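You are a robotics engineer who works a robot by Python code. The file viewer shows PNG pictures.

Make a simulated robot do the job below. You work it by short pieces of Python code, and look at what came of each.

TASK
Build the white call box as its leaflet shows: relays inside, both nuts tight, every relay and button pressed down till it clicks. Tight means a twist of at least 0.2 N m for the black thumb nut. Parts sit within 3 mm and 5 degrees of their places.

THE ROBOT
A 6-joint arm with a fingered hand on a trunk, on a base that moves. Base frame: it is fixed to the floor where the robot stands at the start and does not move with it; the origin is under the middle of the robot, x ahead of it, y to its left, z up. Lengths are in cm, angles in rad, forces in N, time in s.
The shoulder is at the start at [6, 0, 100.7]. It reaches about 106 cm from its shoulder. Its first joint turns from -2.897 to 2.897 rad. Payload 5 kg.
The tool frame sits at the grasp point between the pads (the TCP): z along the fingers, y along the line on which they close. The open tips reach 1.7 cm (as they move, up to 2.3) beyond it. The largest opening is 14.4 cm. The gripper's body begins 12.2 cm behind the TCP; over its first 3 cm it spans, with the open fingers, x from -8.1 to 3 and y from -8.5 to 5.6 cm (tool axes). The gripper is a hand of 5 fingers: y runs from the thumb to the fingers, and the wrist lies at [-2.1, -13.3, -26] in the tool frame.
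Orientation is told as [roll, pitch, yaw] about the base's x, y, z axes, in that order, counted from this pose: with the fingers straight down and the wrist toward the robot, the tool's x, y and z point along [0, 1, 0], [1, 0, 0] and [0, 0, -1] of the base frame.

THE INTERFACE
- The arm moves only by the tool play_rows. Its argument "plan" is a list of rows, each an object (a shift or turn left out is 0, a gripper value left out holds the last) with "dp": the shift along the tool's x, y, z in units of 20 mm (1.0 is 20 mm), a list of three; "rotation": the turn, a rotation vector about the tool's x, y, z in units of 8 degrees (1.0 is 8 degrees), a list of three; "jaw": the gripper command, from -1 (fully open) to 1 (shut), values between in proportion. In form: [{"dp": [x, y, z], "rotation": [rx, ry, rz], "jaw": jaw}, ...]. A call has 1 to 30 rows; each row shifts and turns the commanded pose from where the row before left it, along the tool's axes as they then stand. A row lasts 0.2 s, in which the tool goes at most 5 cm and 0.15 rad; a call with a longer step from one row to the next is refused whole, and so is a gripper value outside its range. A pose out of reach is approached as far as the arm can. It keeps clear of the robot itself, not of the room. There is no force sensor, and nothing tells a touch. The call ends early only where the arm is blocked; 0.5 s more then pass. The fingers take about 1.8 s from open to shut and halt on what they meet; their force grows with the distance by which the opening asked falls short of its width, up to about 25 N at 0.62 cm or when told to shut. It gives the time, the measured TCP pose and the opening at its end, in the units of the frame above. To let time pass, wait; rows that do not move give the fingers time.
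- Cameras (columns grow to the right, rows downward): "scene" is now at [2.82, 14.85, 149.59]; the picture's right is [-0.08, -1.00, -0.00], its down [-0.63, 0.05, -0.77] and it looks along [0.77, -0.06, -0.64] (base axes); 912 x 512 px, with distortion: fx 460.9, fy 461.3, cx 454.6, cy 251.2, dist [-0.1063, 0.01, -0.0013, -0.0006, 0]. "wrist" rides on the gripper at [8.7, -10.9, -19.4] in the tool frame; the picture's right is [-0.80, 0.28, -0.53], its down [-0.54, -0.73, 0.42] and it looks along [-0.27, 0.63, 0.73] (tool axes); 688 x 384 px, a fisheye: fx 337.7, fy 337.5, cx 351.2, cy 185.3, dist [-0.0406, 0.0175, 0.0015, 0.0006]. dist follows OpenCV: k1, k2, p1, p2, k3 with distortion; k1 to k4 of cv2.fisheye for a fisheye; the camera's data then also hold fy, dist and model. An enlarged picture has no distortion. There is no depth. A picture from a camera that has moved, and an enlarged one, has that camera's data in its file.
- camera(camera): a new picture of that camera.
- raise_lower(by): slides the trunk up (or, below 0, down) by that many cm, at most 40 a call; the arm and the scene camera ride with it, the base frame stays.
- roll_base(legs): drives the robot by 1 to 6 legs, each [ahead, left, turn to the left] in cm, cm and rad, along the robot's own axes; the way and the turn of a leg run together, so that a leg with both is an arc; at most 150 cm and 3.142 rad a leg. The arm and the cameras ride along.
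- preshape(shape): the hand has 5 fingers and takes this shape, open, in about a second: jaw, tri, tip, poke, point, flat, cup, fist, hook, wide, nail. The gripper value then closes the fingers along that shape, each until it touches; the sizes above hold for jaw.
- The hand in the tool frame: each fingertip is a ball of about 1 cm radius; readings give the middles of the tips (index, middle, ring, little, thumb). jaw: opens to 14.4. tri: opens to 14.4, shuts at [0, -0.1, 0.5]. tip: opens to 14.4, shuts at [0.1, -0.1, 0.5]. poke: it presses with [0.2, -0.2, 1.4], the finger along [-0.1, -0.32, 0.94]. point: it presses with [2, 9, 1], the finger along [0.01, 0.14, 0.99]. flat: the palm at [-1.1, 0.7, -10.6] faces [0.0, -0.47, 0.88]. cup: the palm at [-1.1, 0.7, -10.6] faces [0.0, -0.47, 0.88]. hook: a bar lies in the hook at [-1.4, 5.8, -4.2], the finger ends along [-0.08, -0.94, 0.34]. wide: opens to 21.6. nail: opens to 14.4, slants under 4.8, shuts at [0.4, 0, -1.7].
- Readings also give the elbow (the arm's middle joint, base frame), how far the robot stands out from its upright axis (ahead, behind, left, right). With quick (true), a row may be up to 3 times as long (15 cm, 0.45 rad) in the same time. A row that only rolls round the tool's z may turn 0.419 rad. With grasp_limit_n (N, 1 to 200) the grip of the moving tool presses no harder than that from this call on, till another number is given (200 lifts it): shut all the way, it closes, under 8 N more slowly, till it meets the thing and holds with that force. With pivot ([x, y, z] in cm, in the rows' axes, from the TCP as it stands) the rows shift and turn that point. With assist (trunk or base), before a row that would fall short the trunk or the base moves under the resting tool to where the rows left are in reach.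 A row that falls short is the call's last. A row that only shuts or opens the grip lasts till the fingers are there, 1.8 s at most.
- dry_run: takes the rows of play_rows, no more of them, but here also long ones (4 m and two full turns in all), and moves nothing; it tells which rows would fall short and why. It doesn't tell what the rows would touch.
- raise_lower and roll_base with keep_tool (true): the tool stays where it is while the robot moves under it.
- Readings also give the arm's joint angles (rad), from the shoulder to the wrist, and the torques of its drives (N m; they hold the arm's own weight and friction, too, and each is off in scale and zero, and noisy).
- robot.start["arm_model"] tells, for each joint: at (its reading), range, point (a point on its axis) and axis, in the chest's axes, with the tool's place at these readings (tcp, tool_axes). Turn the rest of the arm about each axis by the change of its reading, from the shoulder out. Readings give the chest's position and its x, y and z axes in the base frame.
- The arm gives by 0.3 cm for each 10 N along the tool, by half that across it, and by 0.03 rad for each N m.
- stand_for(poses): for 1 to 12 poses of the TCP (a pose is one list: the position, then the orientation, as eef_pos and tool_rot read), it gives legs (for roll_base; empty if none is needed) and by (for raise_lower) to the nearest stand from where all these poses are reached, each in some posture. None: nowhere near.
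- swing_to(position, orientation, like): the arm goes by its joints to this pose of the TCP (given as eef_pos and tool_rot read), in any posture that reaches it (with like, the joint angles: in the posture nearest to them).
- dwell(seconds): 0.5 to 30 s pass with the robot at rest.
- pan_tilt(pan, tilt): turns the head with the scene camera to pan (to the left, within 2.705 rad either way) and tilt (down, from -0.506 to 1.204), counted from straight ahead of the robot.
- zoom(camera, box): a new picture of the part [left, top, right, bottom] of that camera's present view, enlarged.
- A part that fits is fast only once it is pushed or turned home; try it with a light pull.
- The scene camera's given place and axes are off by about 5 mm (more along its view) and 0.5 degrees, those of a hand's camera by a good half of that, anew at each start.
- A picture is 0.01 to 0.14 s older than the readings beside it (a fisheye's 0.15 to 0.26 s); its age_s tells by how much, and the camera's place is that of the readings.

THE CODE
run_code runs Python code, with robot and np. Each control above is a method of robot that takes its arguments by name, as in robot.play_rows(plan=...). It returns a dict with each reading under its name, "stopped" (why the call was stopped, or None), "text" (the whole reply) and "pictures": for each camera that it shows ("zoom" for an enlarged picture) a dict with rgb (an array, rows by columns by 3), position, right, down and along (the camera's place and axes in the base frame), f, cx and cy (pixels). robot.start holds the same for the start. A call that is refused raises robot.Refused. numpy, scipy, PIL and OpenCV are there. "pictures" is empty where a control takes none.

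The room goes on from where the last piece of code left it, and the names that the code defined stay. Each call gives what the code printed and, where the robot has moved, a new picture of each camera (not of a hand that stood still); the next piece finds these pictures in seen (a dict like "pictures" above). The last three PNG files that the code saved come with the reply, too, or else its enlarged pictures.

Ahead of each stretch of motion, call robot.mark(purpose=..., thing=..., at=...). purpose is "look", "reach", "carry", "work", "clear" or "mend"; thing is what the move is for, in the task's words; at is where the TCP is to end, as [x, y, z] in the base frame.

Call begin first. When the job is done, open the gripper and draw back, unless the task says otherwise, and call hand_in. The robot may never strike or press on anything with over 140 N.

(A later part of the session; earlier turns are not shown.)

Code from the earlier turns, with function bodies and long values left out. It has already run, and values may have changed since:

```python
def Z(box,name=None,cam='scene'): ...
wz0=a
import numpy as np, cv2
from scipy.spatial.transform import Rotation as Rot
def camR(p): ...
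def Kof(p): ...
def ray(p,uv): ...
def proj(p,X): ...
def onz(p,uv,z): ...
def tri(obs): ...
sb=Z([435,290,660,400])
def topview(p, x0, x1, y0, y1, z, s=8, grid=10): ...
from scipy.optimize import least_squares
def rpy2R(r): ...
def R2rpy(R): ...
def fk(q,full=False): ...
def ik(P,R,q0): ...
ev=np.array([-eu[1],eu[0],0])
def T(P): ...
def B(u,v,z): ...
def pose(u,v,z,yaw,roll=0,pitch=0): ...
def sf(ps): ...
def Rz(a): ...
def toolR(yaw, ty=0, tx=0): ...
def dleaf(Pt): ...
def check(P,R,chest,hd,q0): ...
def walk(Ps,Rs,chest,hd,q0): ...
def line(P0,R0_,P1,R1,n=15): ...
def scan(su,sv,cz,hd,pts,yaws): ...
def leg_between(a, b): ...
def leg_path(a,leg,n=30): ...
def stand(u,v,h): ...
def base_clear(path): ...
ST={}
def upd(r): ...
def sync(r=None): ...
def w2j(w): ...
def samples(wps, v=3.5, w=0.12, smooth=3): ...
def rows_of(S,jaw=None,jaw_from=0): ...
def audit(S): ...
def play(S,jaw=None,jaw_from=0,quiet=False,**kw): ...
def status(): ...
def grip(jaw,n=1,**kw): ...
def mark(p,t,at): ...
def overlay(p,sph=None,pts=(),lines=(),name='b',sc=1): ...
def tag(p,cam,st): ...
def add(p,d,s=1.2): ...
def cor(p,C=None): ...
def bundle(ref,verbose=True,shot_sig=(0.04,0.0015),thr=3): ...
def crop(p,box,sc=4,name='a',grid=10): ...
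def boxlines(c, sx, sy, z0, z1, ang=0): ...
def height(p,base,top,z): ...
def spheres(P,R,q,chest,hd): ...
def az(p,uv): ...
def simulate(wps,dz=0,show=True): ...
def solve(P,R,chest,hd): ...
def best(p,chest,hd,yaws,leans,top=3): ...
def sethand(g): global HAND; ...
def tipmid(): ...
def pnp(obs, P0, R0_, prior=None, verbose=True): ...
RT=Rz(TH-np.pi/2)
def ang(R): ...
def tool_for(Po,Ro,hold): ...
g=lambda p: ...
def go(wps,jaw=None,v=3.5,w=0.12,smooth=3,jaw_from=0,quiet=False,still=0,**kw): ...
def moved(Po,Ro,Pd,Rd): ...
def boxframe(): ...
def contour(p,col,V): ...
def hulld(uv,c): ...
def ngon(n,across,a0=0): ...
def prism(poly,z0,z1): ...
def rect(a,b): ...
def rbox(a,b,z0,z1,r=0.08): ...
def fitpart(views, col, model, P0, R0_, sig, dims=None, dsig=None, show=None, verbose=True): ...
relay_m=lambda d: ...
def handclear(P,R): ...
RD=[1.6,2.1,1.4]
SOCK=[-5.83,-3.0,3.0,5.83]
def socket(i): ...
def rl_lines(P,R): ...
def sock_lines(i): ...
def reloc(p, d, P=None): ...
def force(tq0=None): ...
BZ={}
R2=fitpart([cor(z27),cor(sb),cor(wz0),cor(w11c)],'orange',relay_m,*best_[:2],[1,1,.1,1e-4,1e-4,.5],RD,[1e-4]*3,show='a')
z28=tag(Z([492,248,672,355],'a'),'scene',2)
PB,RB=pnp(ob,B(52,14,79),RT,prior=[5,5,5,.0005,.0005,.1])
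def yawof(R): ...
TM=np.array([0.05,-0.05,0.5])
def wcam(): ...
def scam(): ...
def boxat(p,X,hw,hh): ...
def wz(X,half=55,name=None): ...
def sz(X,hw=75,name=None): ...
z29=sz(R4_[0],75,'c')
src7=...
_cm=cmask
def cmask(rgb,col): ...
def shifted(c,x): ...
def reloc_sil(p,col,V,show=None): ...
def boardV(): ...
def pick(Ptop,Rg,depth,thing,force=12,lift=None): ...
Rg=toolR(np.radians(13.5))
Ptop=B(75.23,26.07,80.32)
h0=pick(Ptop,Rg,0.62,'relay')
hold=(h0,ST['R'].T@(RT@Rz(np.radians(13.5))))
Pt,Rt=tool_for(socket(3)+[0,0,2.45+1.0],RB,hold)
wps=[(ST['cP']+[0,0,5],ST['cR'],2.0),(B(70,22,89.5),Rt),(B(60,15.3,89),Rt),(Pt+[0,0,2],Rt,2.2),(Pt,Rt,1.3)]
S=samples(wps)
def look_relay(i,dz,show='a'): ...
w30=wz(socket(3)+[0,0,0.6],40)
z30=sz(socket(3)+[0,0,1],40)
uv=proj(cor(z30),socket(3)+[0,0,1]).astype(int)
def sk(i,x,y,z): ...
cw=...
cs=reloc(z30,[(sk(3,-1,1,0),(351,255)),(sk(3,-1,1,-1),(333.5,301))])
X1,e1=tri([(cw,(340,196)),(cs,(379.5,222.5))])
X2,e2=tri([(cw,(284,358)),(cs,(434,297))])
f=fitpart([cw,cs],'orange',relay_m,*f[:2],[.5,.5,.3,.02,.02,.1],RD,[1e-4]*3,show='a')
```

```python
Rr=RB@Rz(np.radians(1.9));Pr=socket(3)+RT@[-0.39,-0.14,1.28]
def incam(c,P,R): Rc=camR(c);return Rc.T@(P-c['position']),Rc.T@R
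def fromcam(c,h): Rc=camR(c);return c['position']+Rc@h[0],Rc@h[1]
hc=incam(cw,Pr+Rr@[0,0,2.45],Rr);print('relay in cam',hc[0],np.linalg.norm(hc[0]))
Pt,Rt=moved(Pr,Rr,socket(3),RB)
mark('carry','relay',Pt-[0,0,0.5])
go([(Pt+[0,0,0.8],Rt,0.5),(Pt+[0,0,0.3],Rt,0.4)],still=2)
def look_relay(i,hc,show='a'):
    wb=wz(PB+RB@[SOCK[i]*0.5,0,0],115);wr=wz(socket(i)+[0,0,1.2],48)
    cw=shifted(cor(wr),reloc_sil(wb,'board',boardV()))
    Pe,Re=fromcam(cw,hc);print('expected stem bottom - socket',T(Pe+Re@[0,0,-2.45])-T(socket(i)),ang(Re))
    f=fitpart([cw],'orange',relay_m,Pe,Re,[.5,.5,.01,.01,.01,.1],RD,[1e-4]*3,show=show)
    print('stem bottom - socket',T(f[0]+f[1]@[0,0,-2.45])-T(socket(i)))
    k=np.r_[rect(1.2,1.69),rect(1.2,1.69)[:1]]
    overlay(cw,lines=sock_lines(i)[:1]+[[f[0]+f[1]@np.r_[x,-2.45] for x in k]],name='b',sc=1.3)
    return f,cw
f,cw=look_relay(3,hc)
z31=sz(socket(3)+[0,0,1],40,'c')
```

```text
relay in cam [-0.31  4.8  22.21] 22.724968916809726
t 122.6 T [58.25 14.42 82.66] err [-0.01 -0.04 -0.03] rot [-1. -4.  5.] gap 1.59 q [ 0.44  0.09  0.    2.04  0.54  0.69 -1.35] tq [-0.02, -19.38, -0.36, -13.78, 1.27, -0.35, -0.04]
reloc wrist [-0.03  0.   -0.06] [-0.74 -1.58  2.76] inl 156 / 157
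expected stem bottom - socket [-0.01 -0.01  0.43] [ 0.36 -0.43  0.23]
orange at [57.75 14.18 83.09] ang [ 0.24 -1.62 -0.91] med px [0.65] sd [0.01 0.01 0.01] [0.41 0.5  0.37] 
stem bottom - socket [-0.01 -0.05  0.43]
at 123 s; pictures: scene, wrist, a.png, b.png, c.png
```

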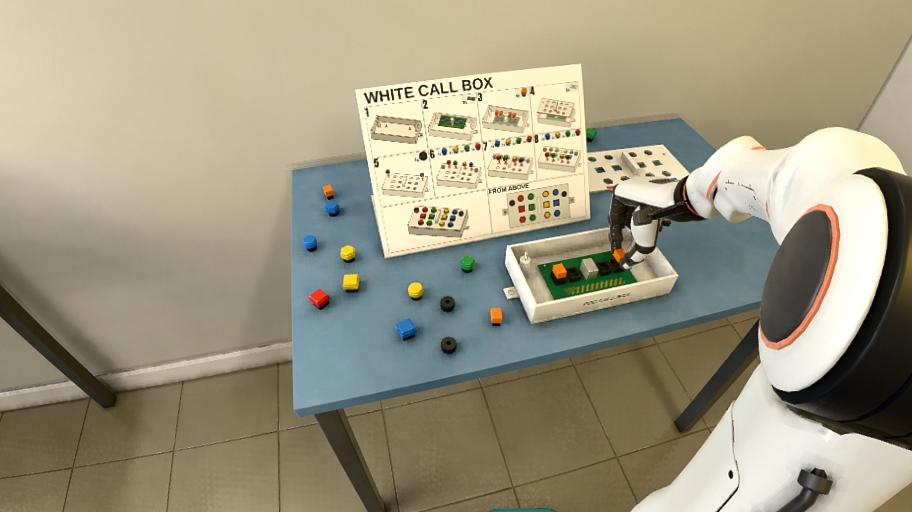

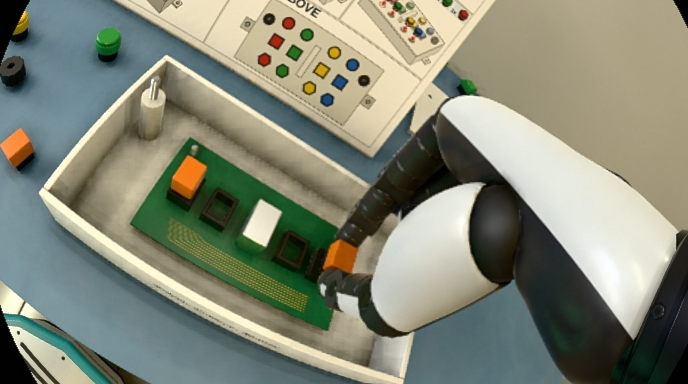

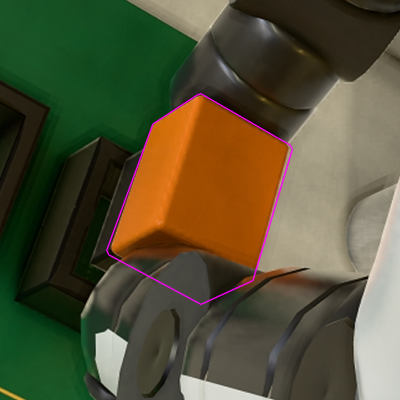

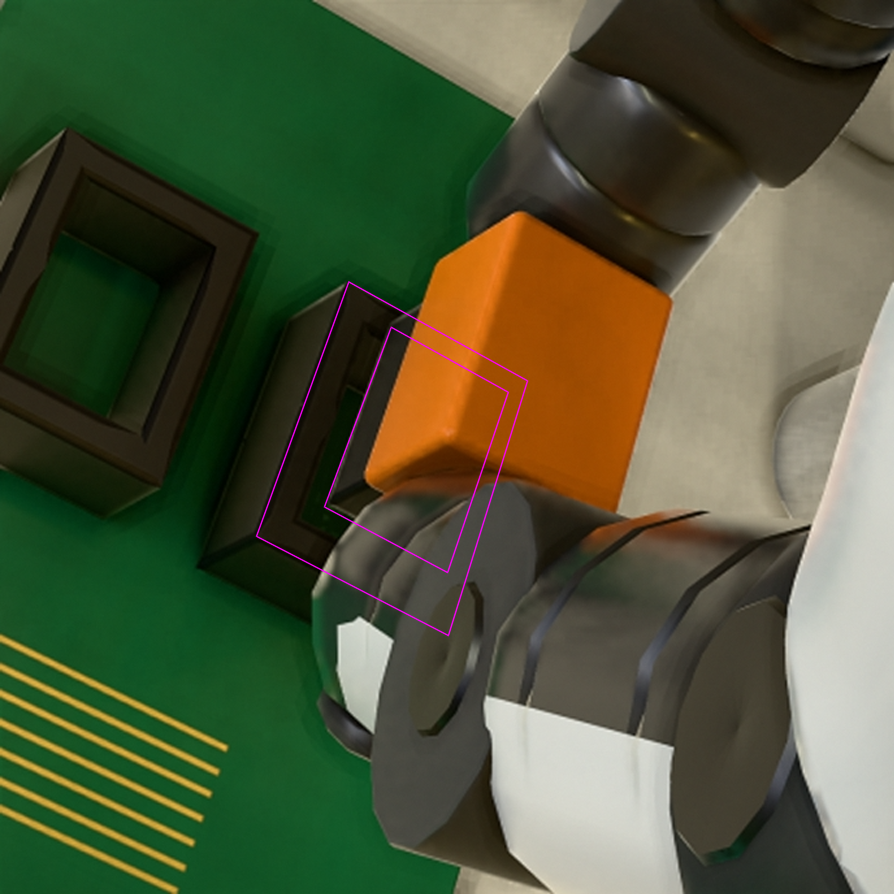

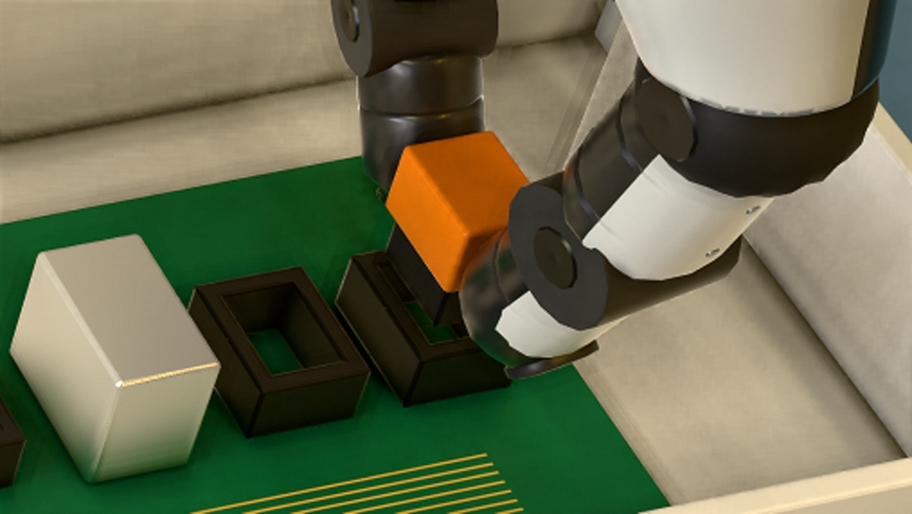

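```python
mark('carry','relay',ST['cP']-[0,0,1.0])
go([(ST['cP']-[0,0,1.0]+0.02*ev,None,0.3)],still=2)
f,cw=look_relay(3,hc)
```

```text
t 124.5 T [58.26 14.29 81.99] err [-0.14 -0.1   0.3 ] rot [ 0. -4.  5.] gap 1.59 q [ 0.44  0.1   0.    2.05  0.56  0.68 -1.37] tq [-0.16, -16.38, -0.13, -12.12, 1.03, -0.52, -0.13]
reloc wrist [-0.02 -0.03 -0.08] [ 1.04 -1.3   3.09] inl 153 / 153
expected stem bottom - socket [ 0.01 -0.06 -0.3 ] [ 0.47 -0.38  0.18]
orange at [57.81 14.15 82.36] ang [-0.02 -0.6   0.41] med px [0.68] sd [0.01 0.01 0.01] [0.42 0.51 0.35] 
stem bottom - socket [ 0.01 -0.1  -0.31]
at 125 s; pictures: scene, wrist, a.png, b.png
```

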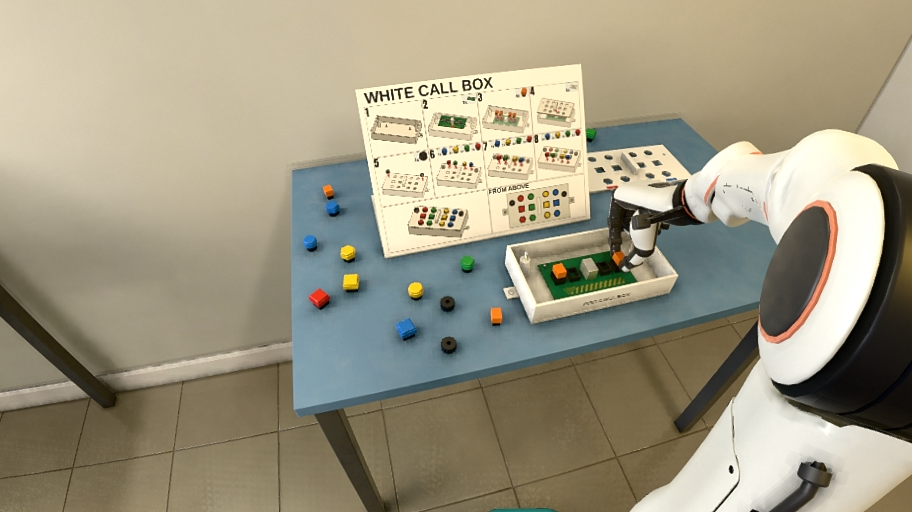

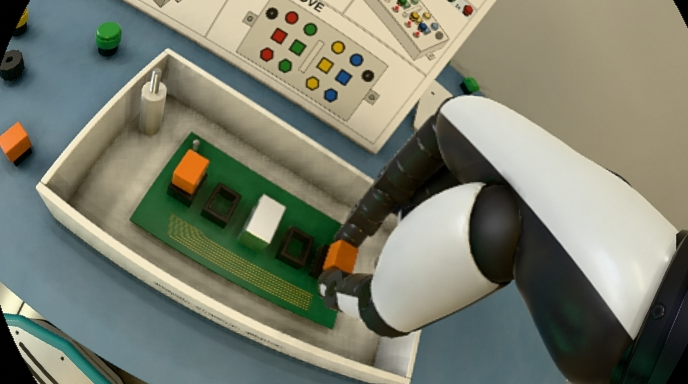

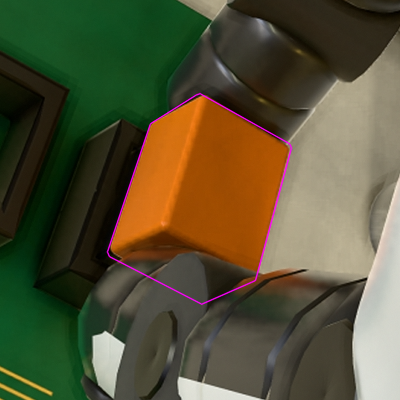

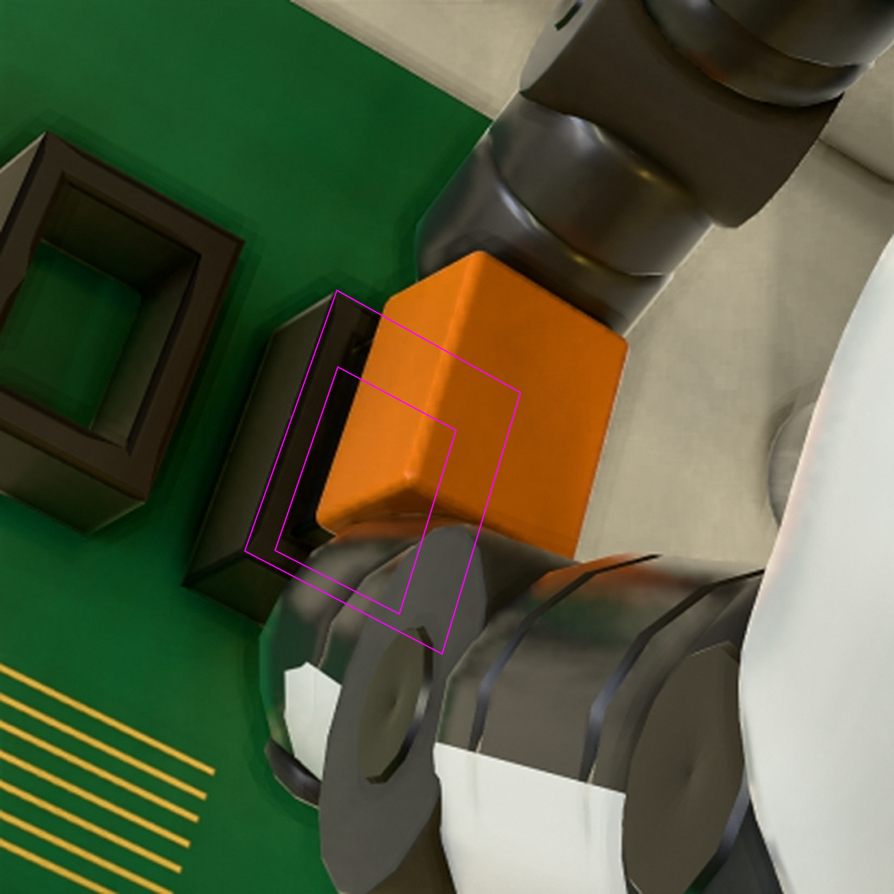

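```python
mark('work','relay',ST['cP']-[0,0,1.1])
go([(ST['cP']-[0,0,1.1],None,0.25)],still=2,grasp_limit_n=25)
f,cw=look_relay(3,hc)
z32=sz(socket(3)+[0,0,1],40,'c')
```

```text
t 126.5 T [58.23 14.46 81.27] err [ 0.01 -0.01  0.68] rot [-1. -7.  5.] gap 1.67 q [ 0.44  0.1   0.    2.06  0.59  0.66 -1.39] tq [0.54, -12.6, -0.13, -8.35, 0.25, -0.67, -0.26]
reloc wrist [-0.03  0.06 -0.03] [-1.98 -0.35  0.56] inl 171 / 171
expected stem bottom - socket [-0.   -0.02 -0.92] [ 0.49 -0.53  0.09]
orange at [57.77 14.16 81.74] ang [ 0.33 -1.27 -0.74] med px [0.63] sd [0.01 0.01 0.01] [0.4  0.5  0.33] 
stem bottom - socket [-0.   -0.07 -0.93]
at 126 s; pictures: scene, wrist, a.png, b.png, c.png
```

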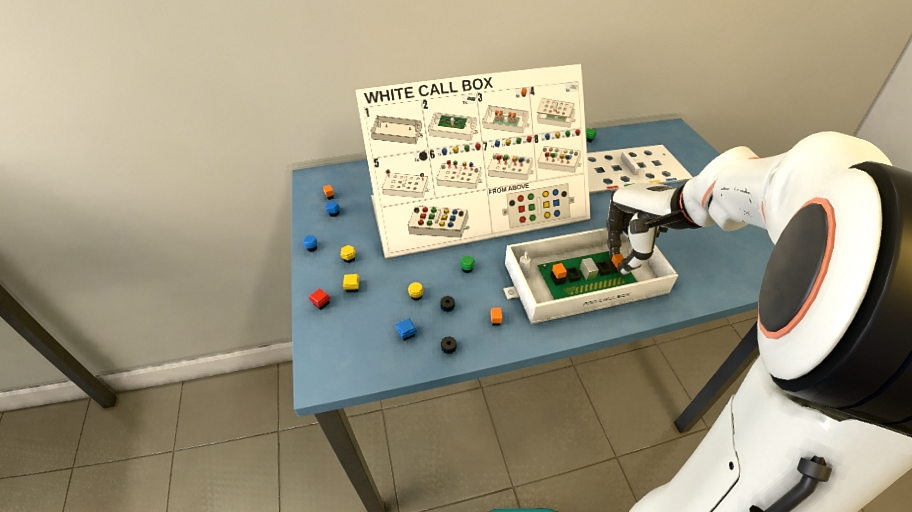

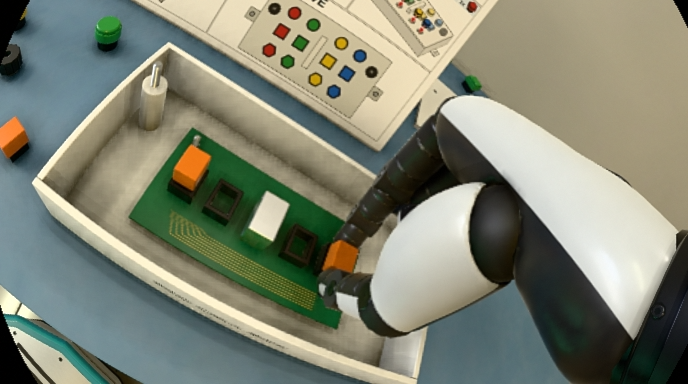

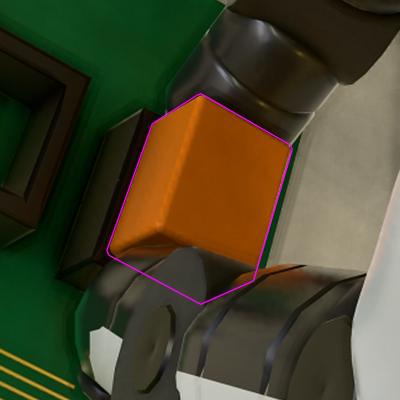

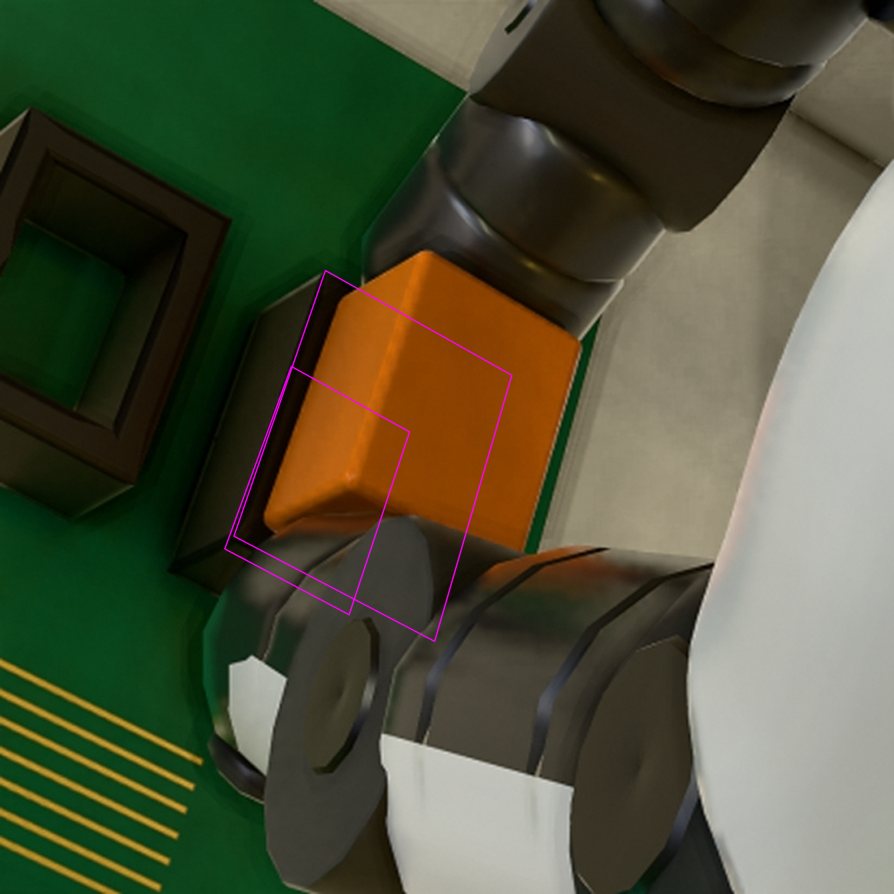

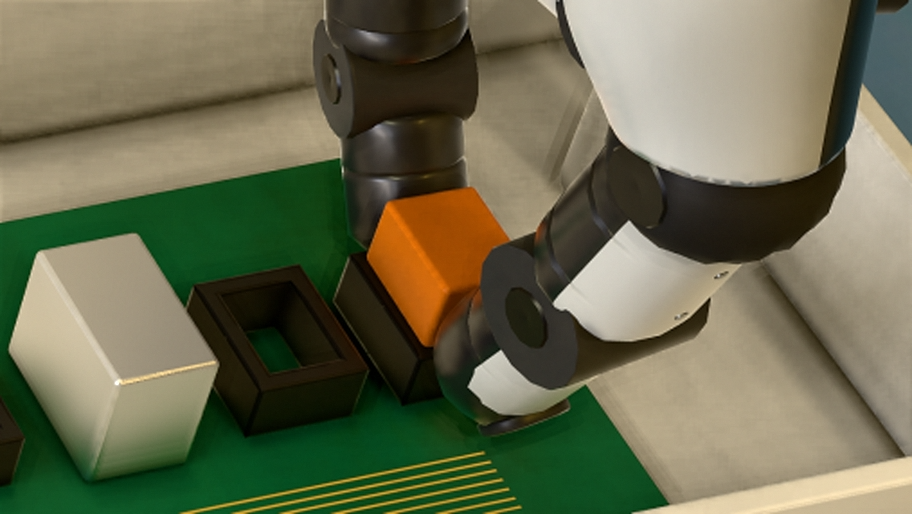

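```python
mark('work','relay',ST['cP']-[0,0,0.45])
go([(ST['cP']-[0,0,0.45],None,0.25)],still=2)
f,cw=look_relay(3,hc)
z32=sz(socket(3)+[0,0,1],40,'c')
```

```text
t 127.7 T [58.3  14.47 81.25] err [ 0.04 -0.07  1.11] rot [  0. -10.   5.] gap 1.54 q [ 0.43  0.1   0.    2.06  0.6   0.65 -1.4 ] tq [-0.15, -9.16, -0.17, -5.52, -0.32, -0.57, -0.33]
reloc wrist [-0.04 -0.05 -0.08] [ 2.57 -2.19  2.71] inl 174 / 175
expected stem bottom - socket [ 0.    0.   -1.02] [ 0.85 -0.52  0.08]
orange at [57.82 14.2  81.65] ang [ 0.7  -0.93 -0.41] med px [0.47] sd [0.01 0.01 0.01] [0.38 0.49 0.32] 
stem bottom - socket [ 0.03 -0.02 -1.02]
at 128 s; pictures: scene, wrist, a.png, b.png, c.png
```

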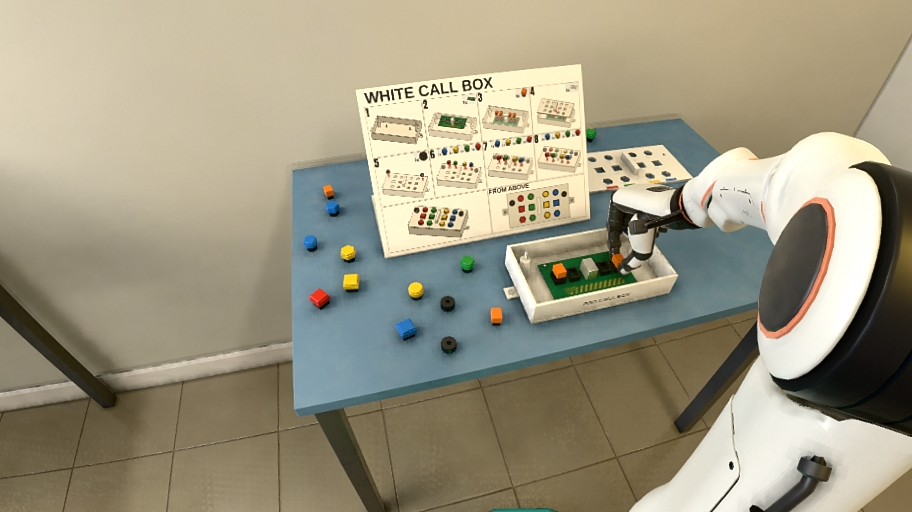

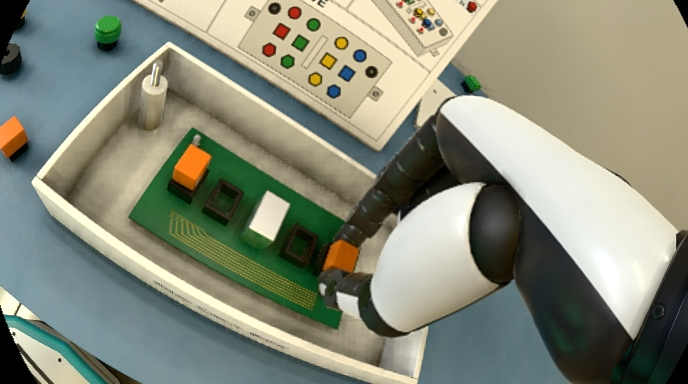

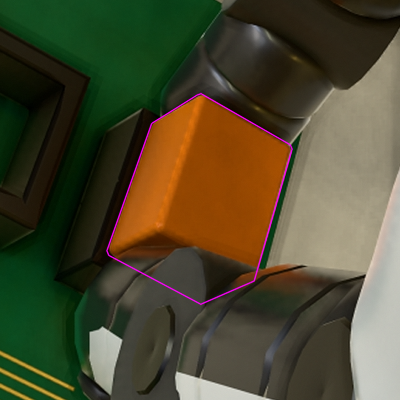

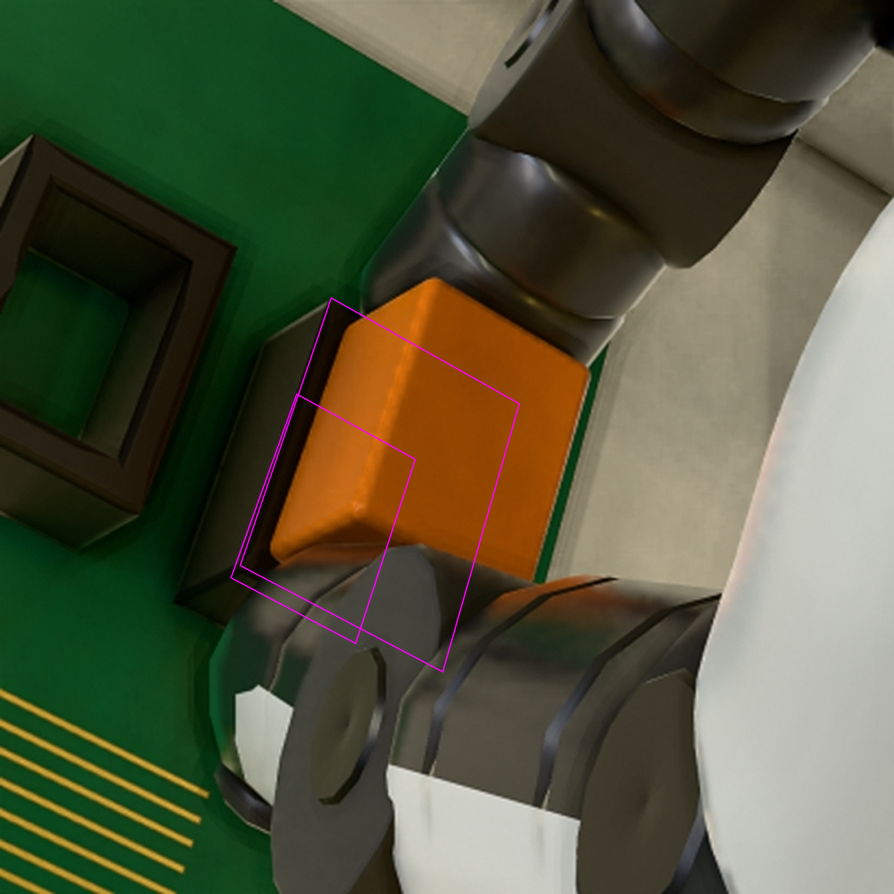

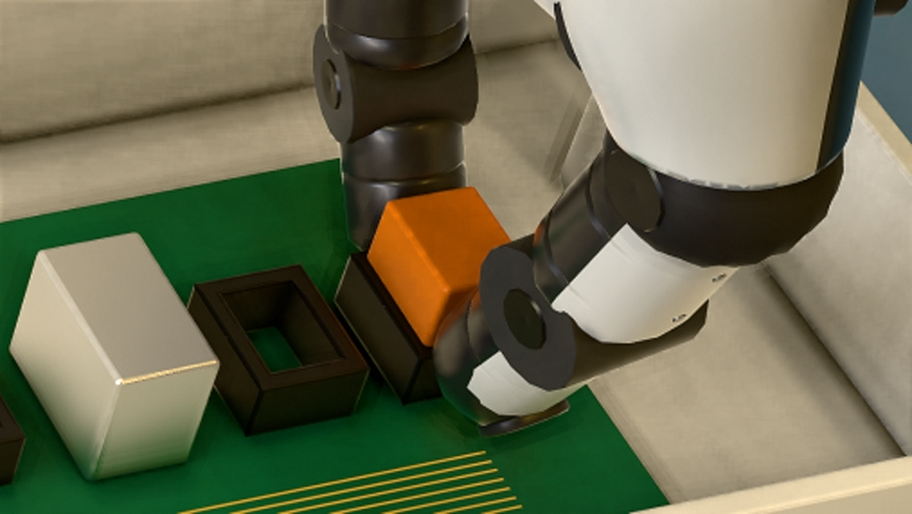

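```python
def release(w,unload,thing,up=4):
    mark('clear',thing,ST['P']+[0,0,up])
    if unload>0: go([(ST['cP']+[0,0,unload],None,0.6)],quiet=True,smooth=1)
    grip(w2j(w))
release(3.5,1.05,'relay')
R2=fitpart([cor(z28),cor(sb),cor(wz0)],'orange',relay_m,B(33.2,9.1,80.37),R2[1],[1,1,.05,1e-4,1e-4,.5],RD,[1e-4]*3)
Rg=toolR(yawof(R2[1]));Pg=R2[0]+[0,0,-0.62]-Rg@TM
wps=[(ST['cP']+[0,0,4.5],ST['cR'],2.0),(B(53,13,88.5),ST['cR']),(B(36,10,88.5),Rg),(Pg+[0,0,5],Rg),(Pg+[0,0,3.2],Rg,1.6)]
S=samples(wps);print(audit(S),audit(samples(wps+[(Pg,Rg)])));print(robot.dry_run(plan=rows_of(samples(wps+[(Pg,Rg)])))['text'])
mark('reach','relay',Pg)
play(S+[S[-1]])
w33=wz(R2[0],55,'b');z33=sz(PB,70,'c')
f=fitpart([cor(w33)],'orange',relay_m,*R2[:2],[1,1,1e-3,1e-4,1e-4,.5],RD,[1e-4]*3,show='a')
```

```text
grip gap 3.38 tips [0.07, 2.67, 0.6] [0.03, -2.92, 0.39] None
orange at [33.25  9.12 80.27] ang [ -0.     0.   -11.21] med px [0.84, 0.34, 0.95] sd [0.02 0.01 0.03] [0.01 0.01 0.68] 
{'e': np.float64(0.0), 'm': np.float64(0.11), 'q5': np.float64(0.49), 'dq': np.float64(0.24), 'leaf': (np.float64(9.7), 'hand15'), 'wall': (np.float64(42.0), 'hand15'), 'q': array([-0.23, -0.36,  0.  ,  2.46, -0.39,  0.49,  0.26]), 'n': 14} {'e': np.float64(0.0), 'm': np.float64(0.06), 'q5': np.float64(0.38), 'dq': np.float64(0.24), 'leaf': (np.float64(9.7), 'hand15'), 'wall': (np.float64(42.0), 'hand15'), 'q': array([-0.23, -0.31,  0.  ,  2.5 , -0.44,  0.38,  0.37]), 'n': 15}
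every row is in reach
fingertips at the last pose, as now bent (base frame): [[59.2, -25.3, 79.4], [56.3, -27.2, 87.2], [56.2, -29.5, 88.1], [56.4, -31.2, 89.1], [53.7, -26.4, 79.6]]
t 133.7 T [33.32  8.9  83.3 ] err [-0.23 -0.1  -0.05] rot [-0. -5.  4.] gap 3.42 q [-0.23 -0.36  0.    2.47 -0.38  0.47  0.26] tq [0.47, -8.98, -0.3, -14.39, -0.27, -2.08, -0.09]
orange at [33.57  9.05 80.27] ang [  0.    0.  -11.3] med px [0.38] sd [0. 0. 0.] [0.01 0.01 0.35]
at 134 s; pictures: scene, wrist, b.png, c.png, a.png
```

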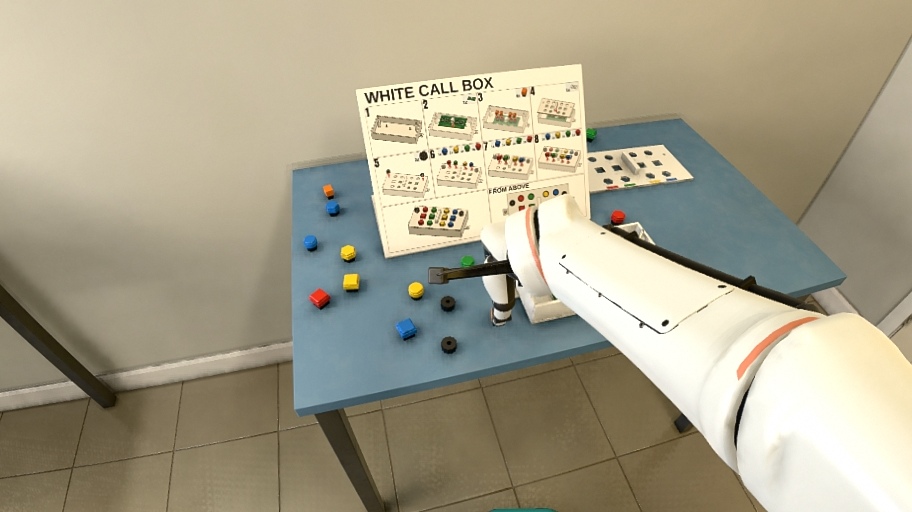

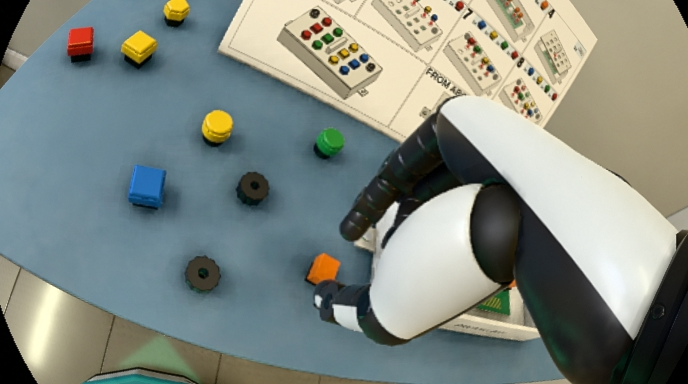

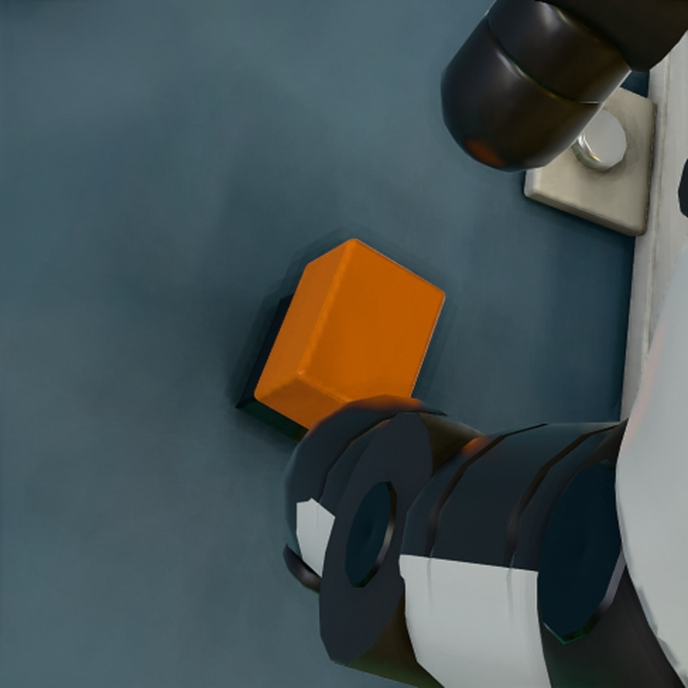

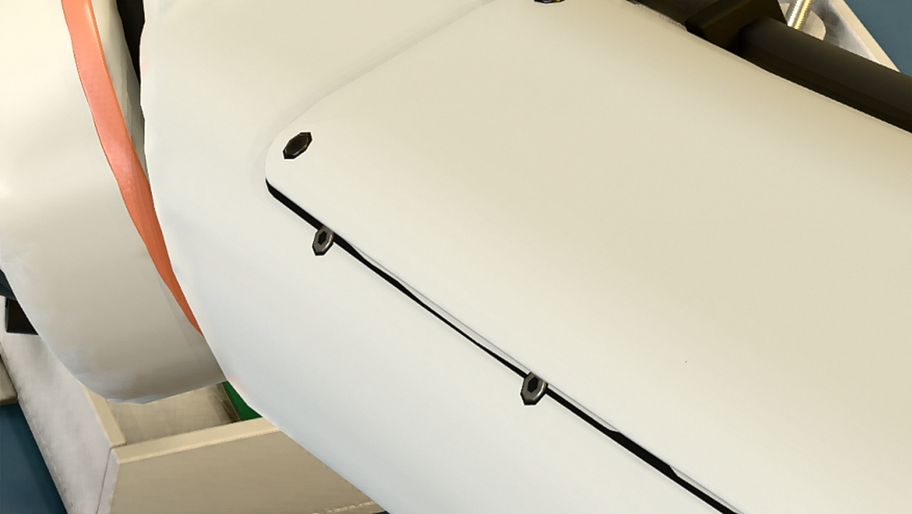

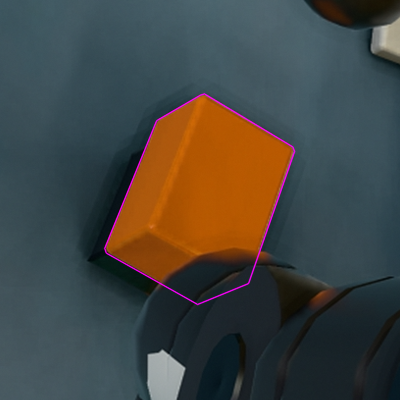

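```python
zlid=tag(Z([580,135,700,205]),'scene',2)
BZ['rs']=[tag(Z([50,15,115,80],None,'wrist'),'wrist',2)];BZ['bs'].append(tag(Z([112,152,182,222],None,'wrist'),'wrist',2))
Rg=toolR(np.radians(-11.3));Ptop=B(33.5,9.05,80.3)
h0=pick(Ptop,Rg,0.6,'relay');hold=(h0,ST['R'].T@(RT@Rz(np.radians(-11.3))))
Pt,Rt=tool_for(socket(1)+[0,0,2.45+0.9],RB,hold)
wps=[(ST['cP']+[0,0,6.5],ST['cR'],2.0),(B(36,10,88.5),Rt),(B(47,13.5,88.5),Rt),(Pt+[0,0,2],Rt,2.2),(Pt,Rt,1.3)]
S=samples(wps);print(audit(S))
mark('carry','relay',Pt-[0,0,1.9])
r=play(S+[S[-1]]*2)
hc_ref=hc
f,cw=look_relay(1,hc)
z34=sz(socket(1)+[0,0,1],40,'c')
```

```text
grip gap 1.6 tips [0.15, 1.59, 0.66] [-0.02, -2.07, 0.35] None
t 136.8 T [33.71  9.09 80.12] err [ 0.06 -0.14 -0.08] rot [-1.  4.  6.] gap 1.6 q [-0.22 -0.3   0.    2.5  -0.4   0.37  0.32] tq [0.27, -10.24, -0.24, -14.08, -0.26, -1.93, -0.06]
{'e': np.float64(0.0), 'm': np.float64(0.07), 'q5': np.float64(0.39), 'dq': np.float64(0.31), 'leaf': (np.float64(10.5), 'hand13'), 'wall': (np.float64(42.2), 'hand15'), 'q': array([ 0.27, -0.05,  0.  ,  2.17,  0.47,  0.62, -1.15]), 'n': 14}
t 140.2 T [49.33 14.47 83.26] err [ 0.21 -0.06 -0.13] rot [-4.  5. -1.] gap 1.62 q [ 0.26 -0.04  0.    2.17  0.46  0.61 -1.14] tq [0.01, -16.59, -0.23, -13.87, 1.09, -0.84, -0.04]
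reloc wrist [-0.08 -0.09 -0.04] [-1.21 -1.52  2.21] inl 157 / 157
expected stem bottom - socket [-0.15 -0.01  1.12] [-0.19 -0.57  2.19]
orange at [48.83 14.23 83.78] ang [-0.44 -1.41  2.25] med px [0.65] sd [0.01 0.01 0.01] [0.42 0.5  0.36] 
stem bottom - socket [-0.11 -0.01  1.12]
at 140 s; pictures: scene, wrist, a.png, b.png, c.png
```

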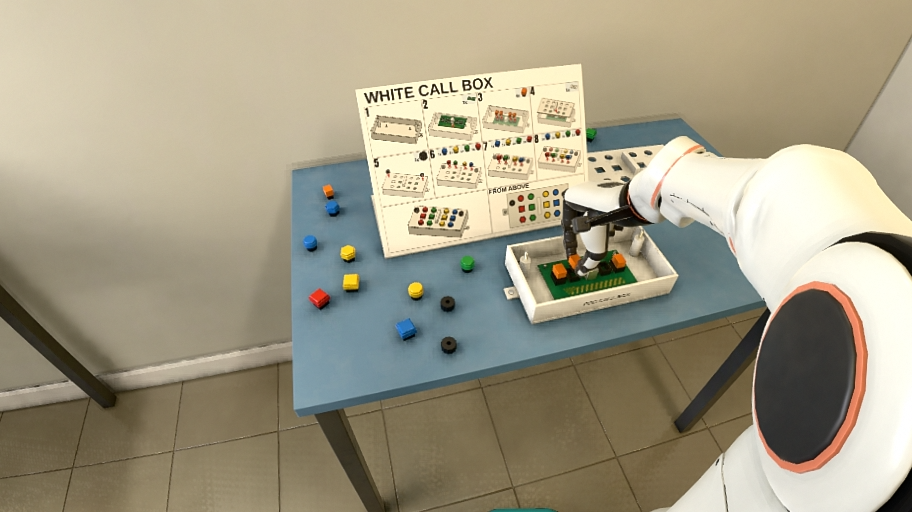

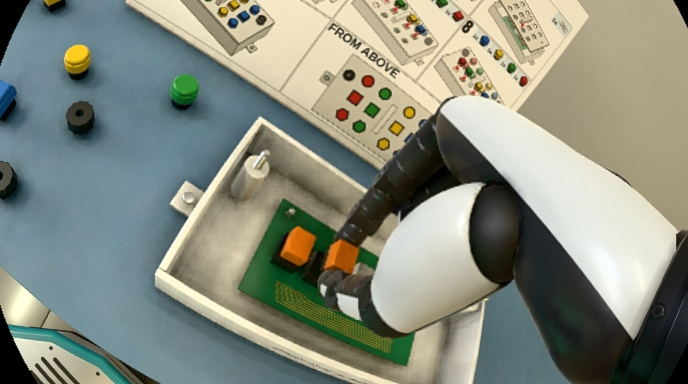

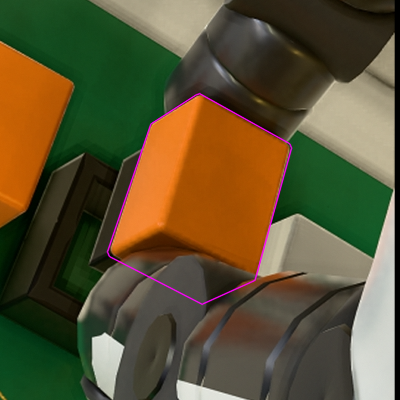

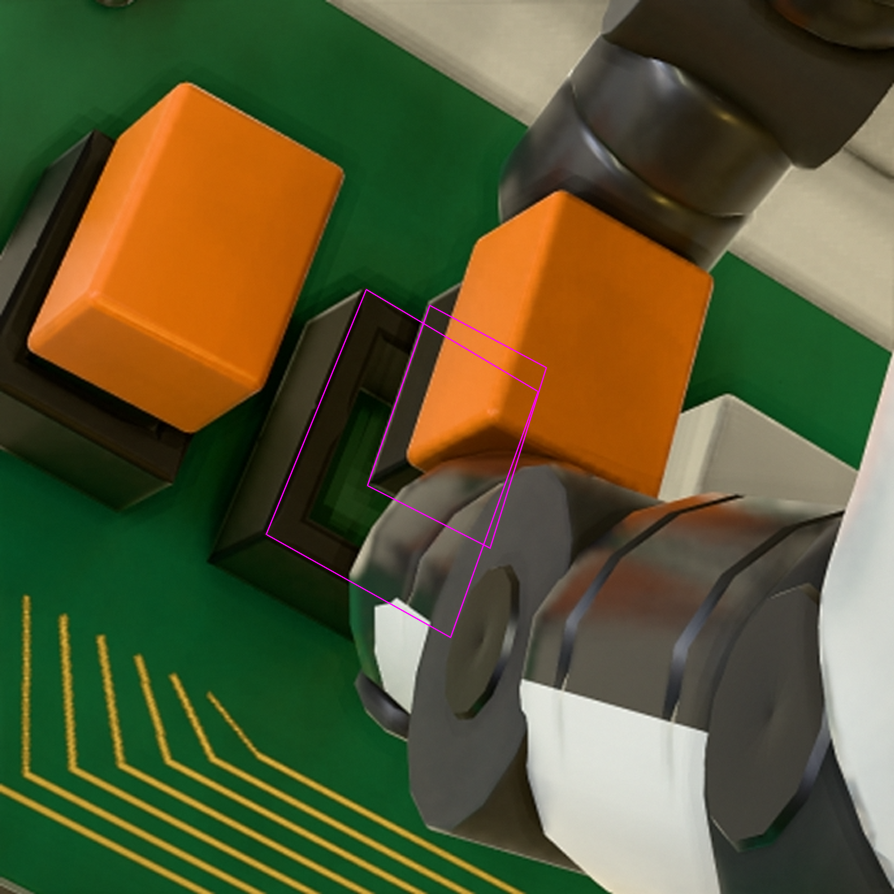

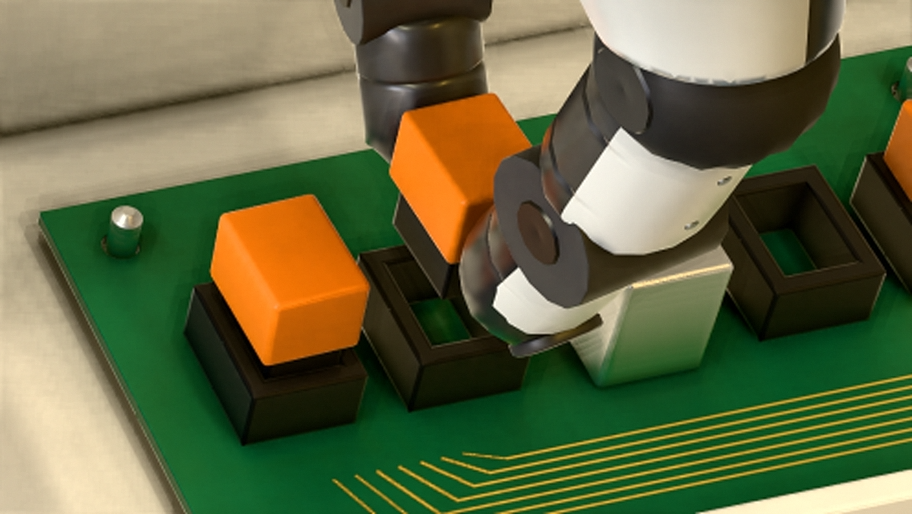

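```python
cs=reloc(z34,[(sk(1,-1,1,0),(357,254)),(sk(0,-1,1,0),(191,287)),(sk(2,1,1,0),(818,166)),(sk(1,-1,-1,-1),(409,412)),(sk(0,-1,-1,-1),(243,445))])
X1,e1=tri([(cw,(429/1.3,303/1.3)),(cs,(393,222))]);X2,e2=tri([(cw,(368/1.3,484/1.3)),(cs,(446,299))])
print(T(X1)-T(socket(1)),e1,T(X2)-T(socket(1)),e2)
f2=fitpart([cw,cs],'orange',relay_m,*f[:2],[.5,.5,.3,.015,.015,.1],RD,[1e-4]*3,show='a')
print('stem bottom - socket',T(f2[0]+f2[1]@[0,0,-2.45])-T(socket(1)))
```

```text
reloc [-0.01  0.   -0.  ] [ 0.24 -1.19  0.75] res 3.2
[-0.72  0.87  1.02] [0.0, 0.0] [-0.64 -0.86  1.09] [0.02, 0.02]
orange at [48.94 14.39 83.53] ang [-1.19 -0.74  2.52] med px [0.39, 0.63] sd [0.02 0.01 0.03] [0.46 0.56 0.34] 
stem bottom - socket [-0.02  0.12  0.87]
at 140 s; pictures: a.png
```

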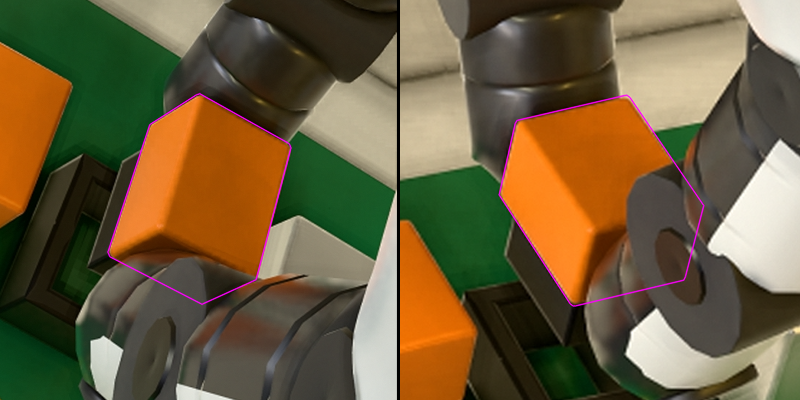

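```python
Rr=RB@Rz(np.radians(2.1));Pr=socket(1)+RT@[-0.08,0.03,1.05]
hc=incam(cw,Pr+Rr@[0,0,2.45],Rr)
Pt,Rt=moved(Pr,Rr,socket(1),RB)
mark('carry','relay',Pt-[0,0,0.55])
go([(Pt+[0,0,0.55],Rt,0.4),(Pt-[0,0,0.55],Rt,0.3)],still=2)
f,cw=look_relay(1,hc)
```

```text
t 142.1 T [49.39 14.32 81.86] err [ 0.1  -0.08  0.07] rot [-5.  3.  3.] gap 1.64 q [ 0.26 -0.03  0.    2.19  0.49  0.56 -1.11] tq [0.11, -14.35, -0.24, -11.87, 0.62, -0.64, -0.11]
reloc wrist [-0.07 -0.08 -0.09] [-0.8  -1.03  0.74] inl 163 / 163
expected stem bottom - socket [ 0.03 -0.06 -0.34] [ 0.   -0.18  0.42]
orange at [48.96 14.2  82.32] ang [-0.4  -0.47 -1.31] med px [0.47] sd [0.01 0.01 0.01] [0.39 0.5  0.33] 
stem bottom - socket [-0.02 -0.04 -0.34]
at 142 s; pictures: scene, wrist, a.png, b.png
```

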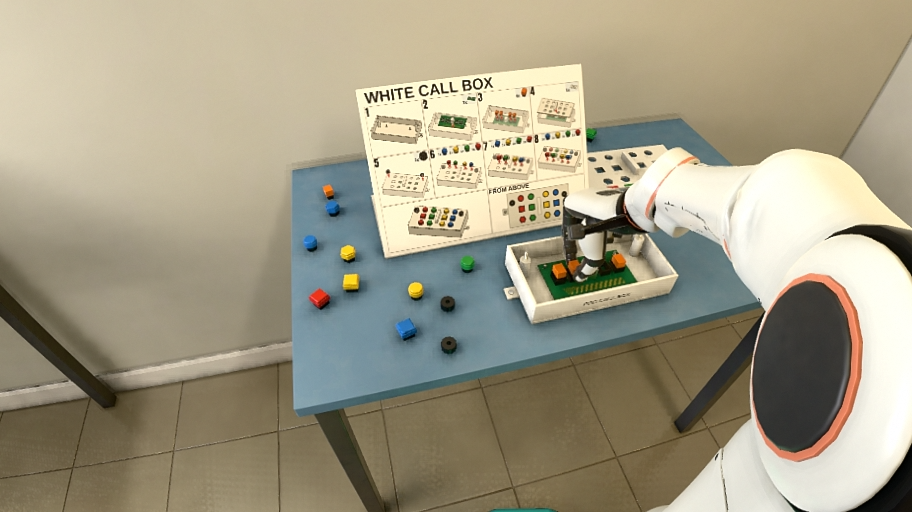

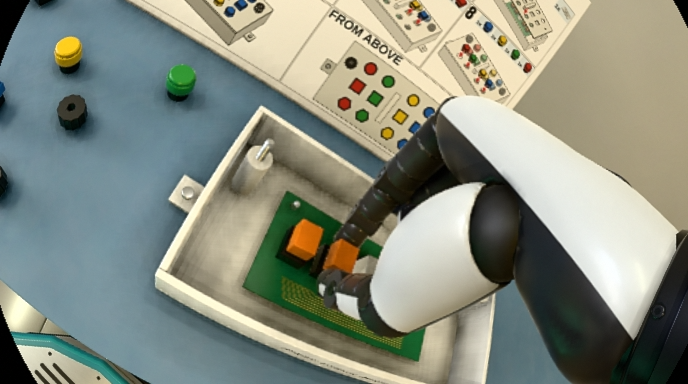

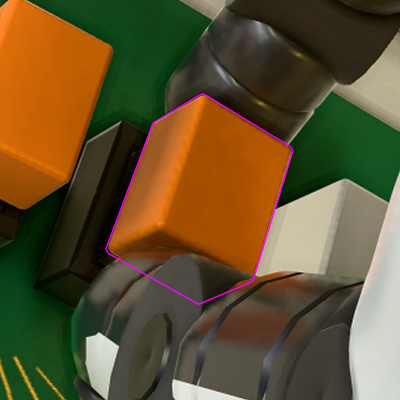

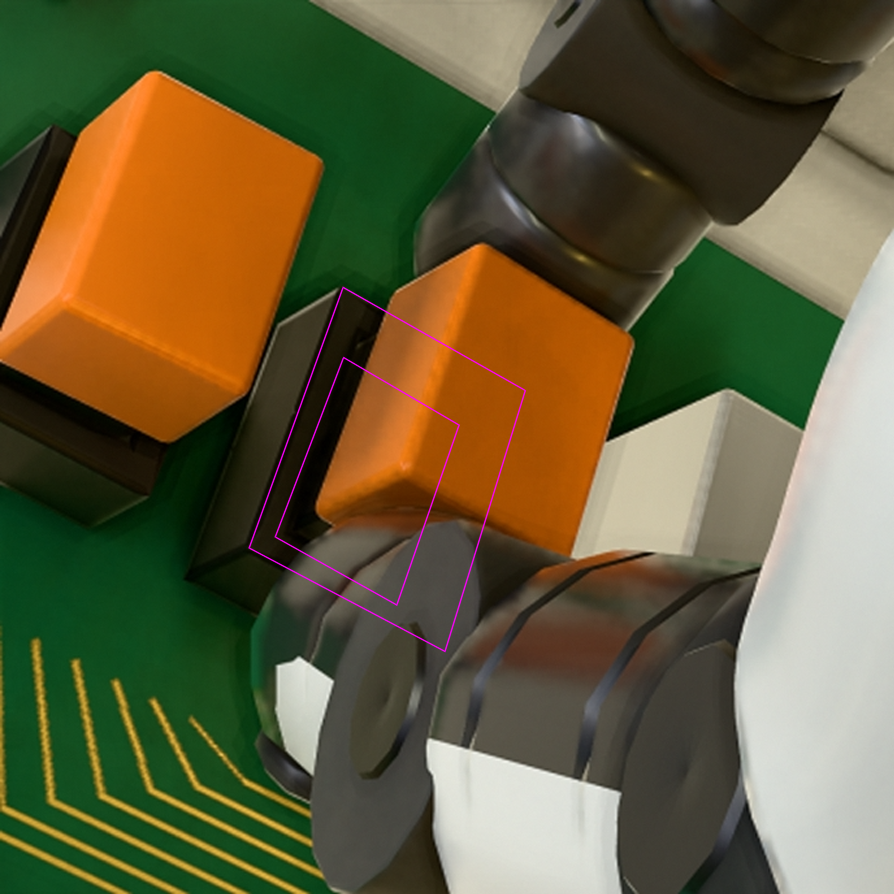

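```python
mark('work','relay',ST['cP']-[0,0,0.7])
go([(ST['cP']-[0,0,1.6],None,0.3)],still=1,grasp_limit_n=25)
f,cw=look_relay(1,hc)
z35=sz(socket(1)+[0,0,1],40,'c')
```

```text
t 144.0 T [49.45 14.39 81.02] err [ 0.18 -0.11  0.83] rot [-3. -5.  1.] gap 1.45 q [ 0.26 -0.02  0.    2.2   0.53  0.53 -1.15] tq [0.97, -6.62, -0.27, -4.92, -0.7, -0.82, -0.44]
reloc wrist [-0.1  -0.07 -0.13] [-2.25 -1.64  1.16] inl 166 / 167
expected stem bottom - socket [ 0.07  0.03 -1.06] [ 0.35 -0.29  0.36]
orange at [49.06 14.28 81.61] ang [-0.42  1.09  1.01] med px [0.58] sd [0.01 0.01 0.01] [0.42 0.49 0.35] 
stem bottom - socket [ 0.02  0.04 -1.05]
at 144 s; pictures: scene, wrist, a.png, b.png, c.png
```

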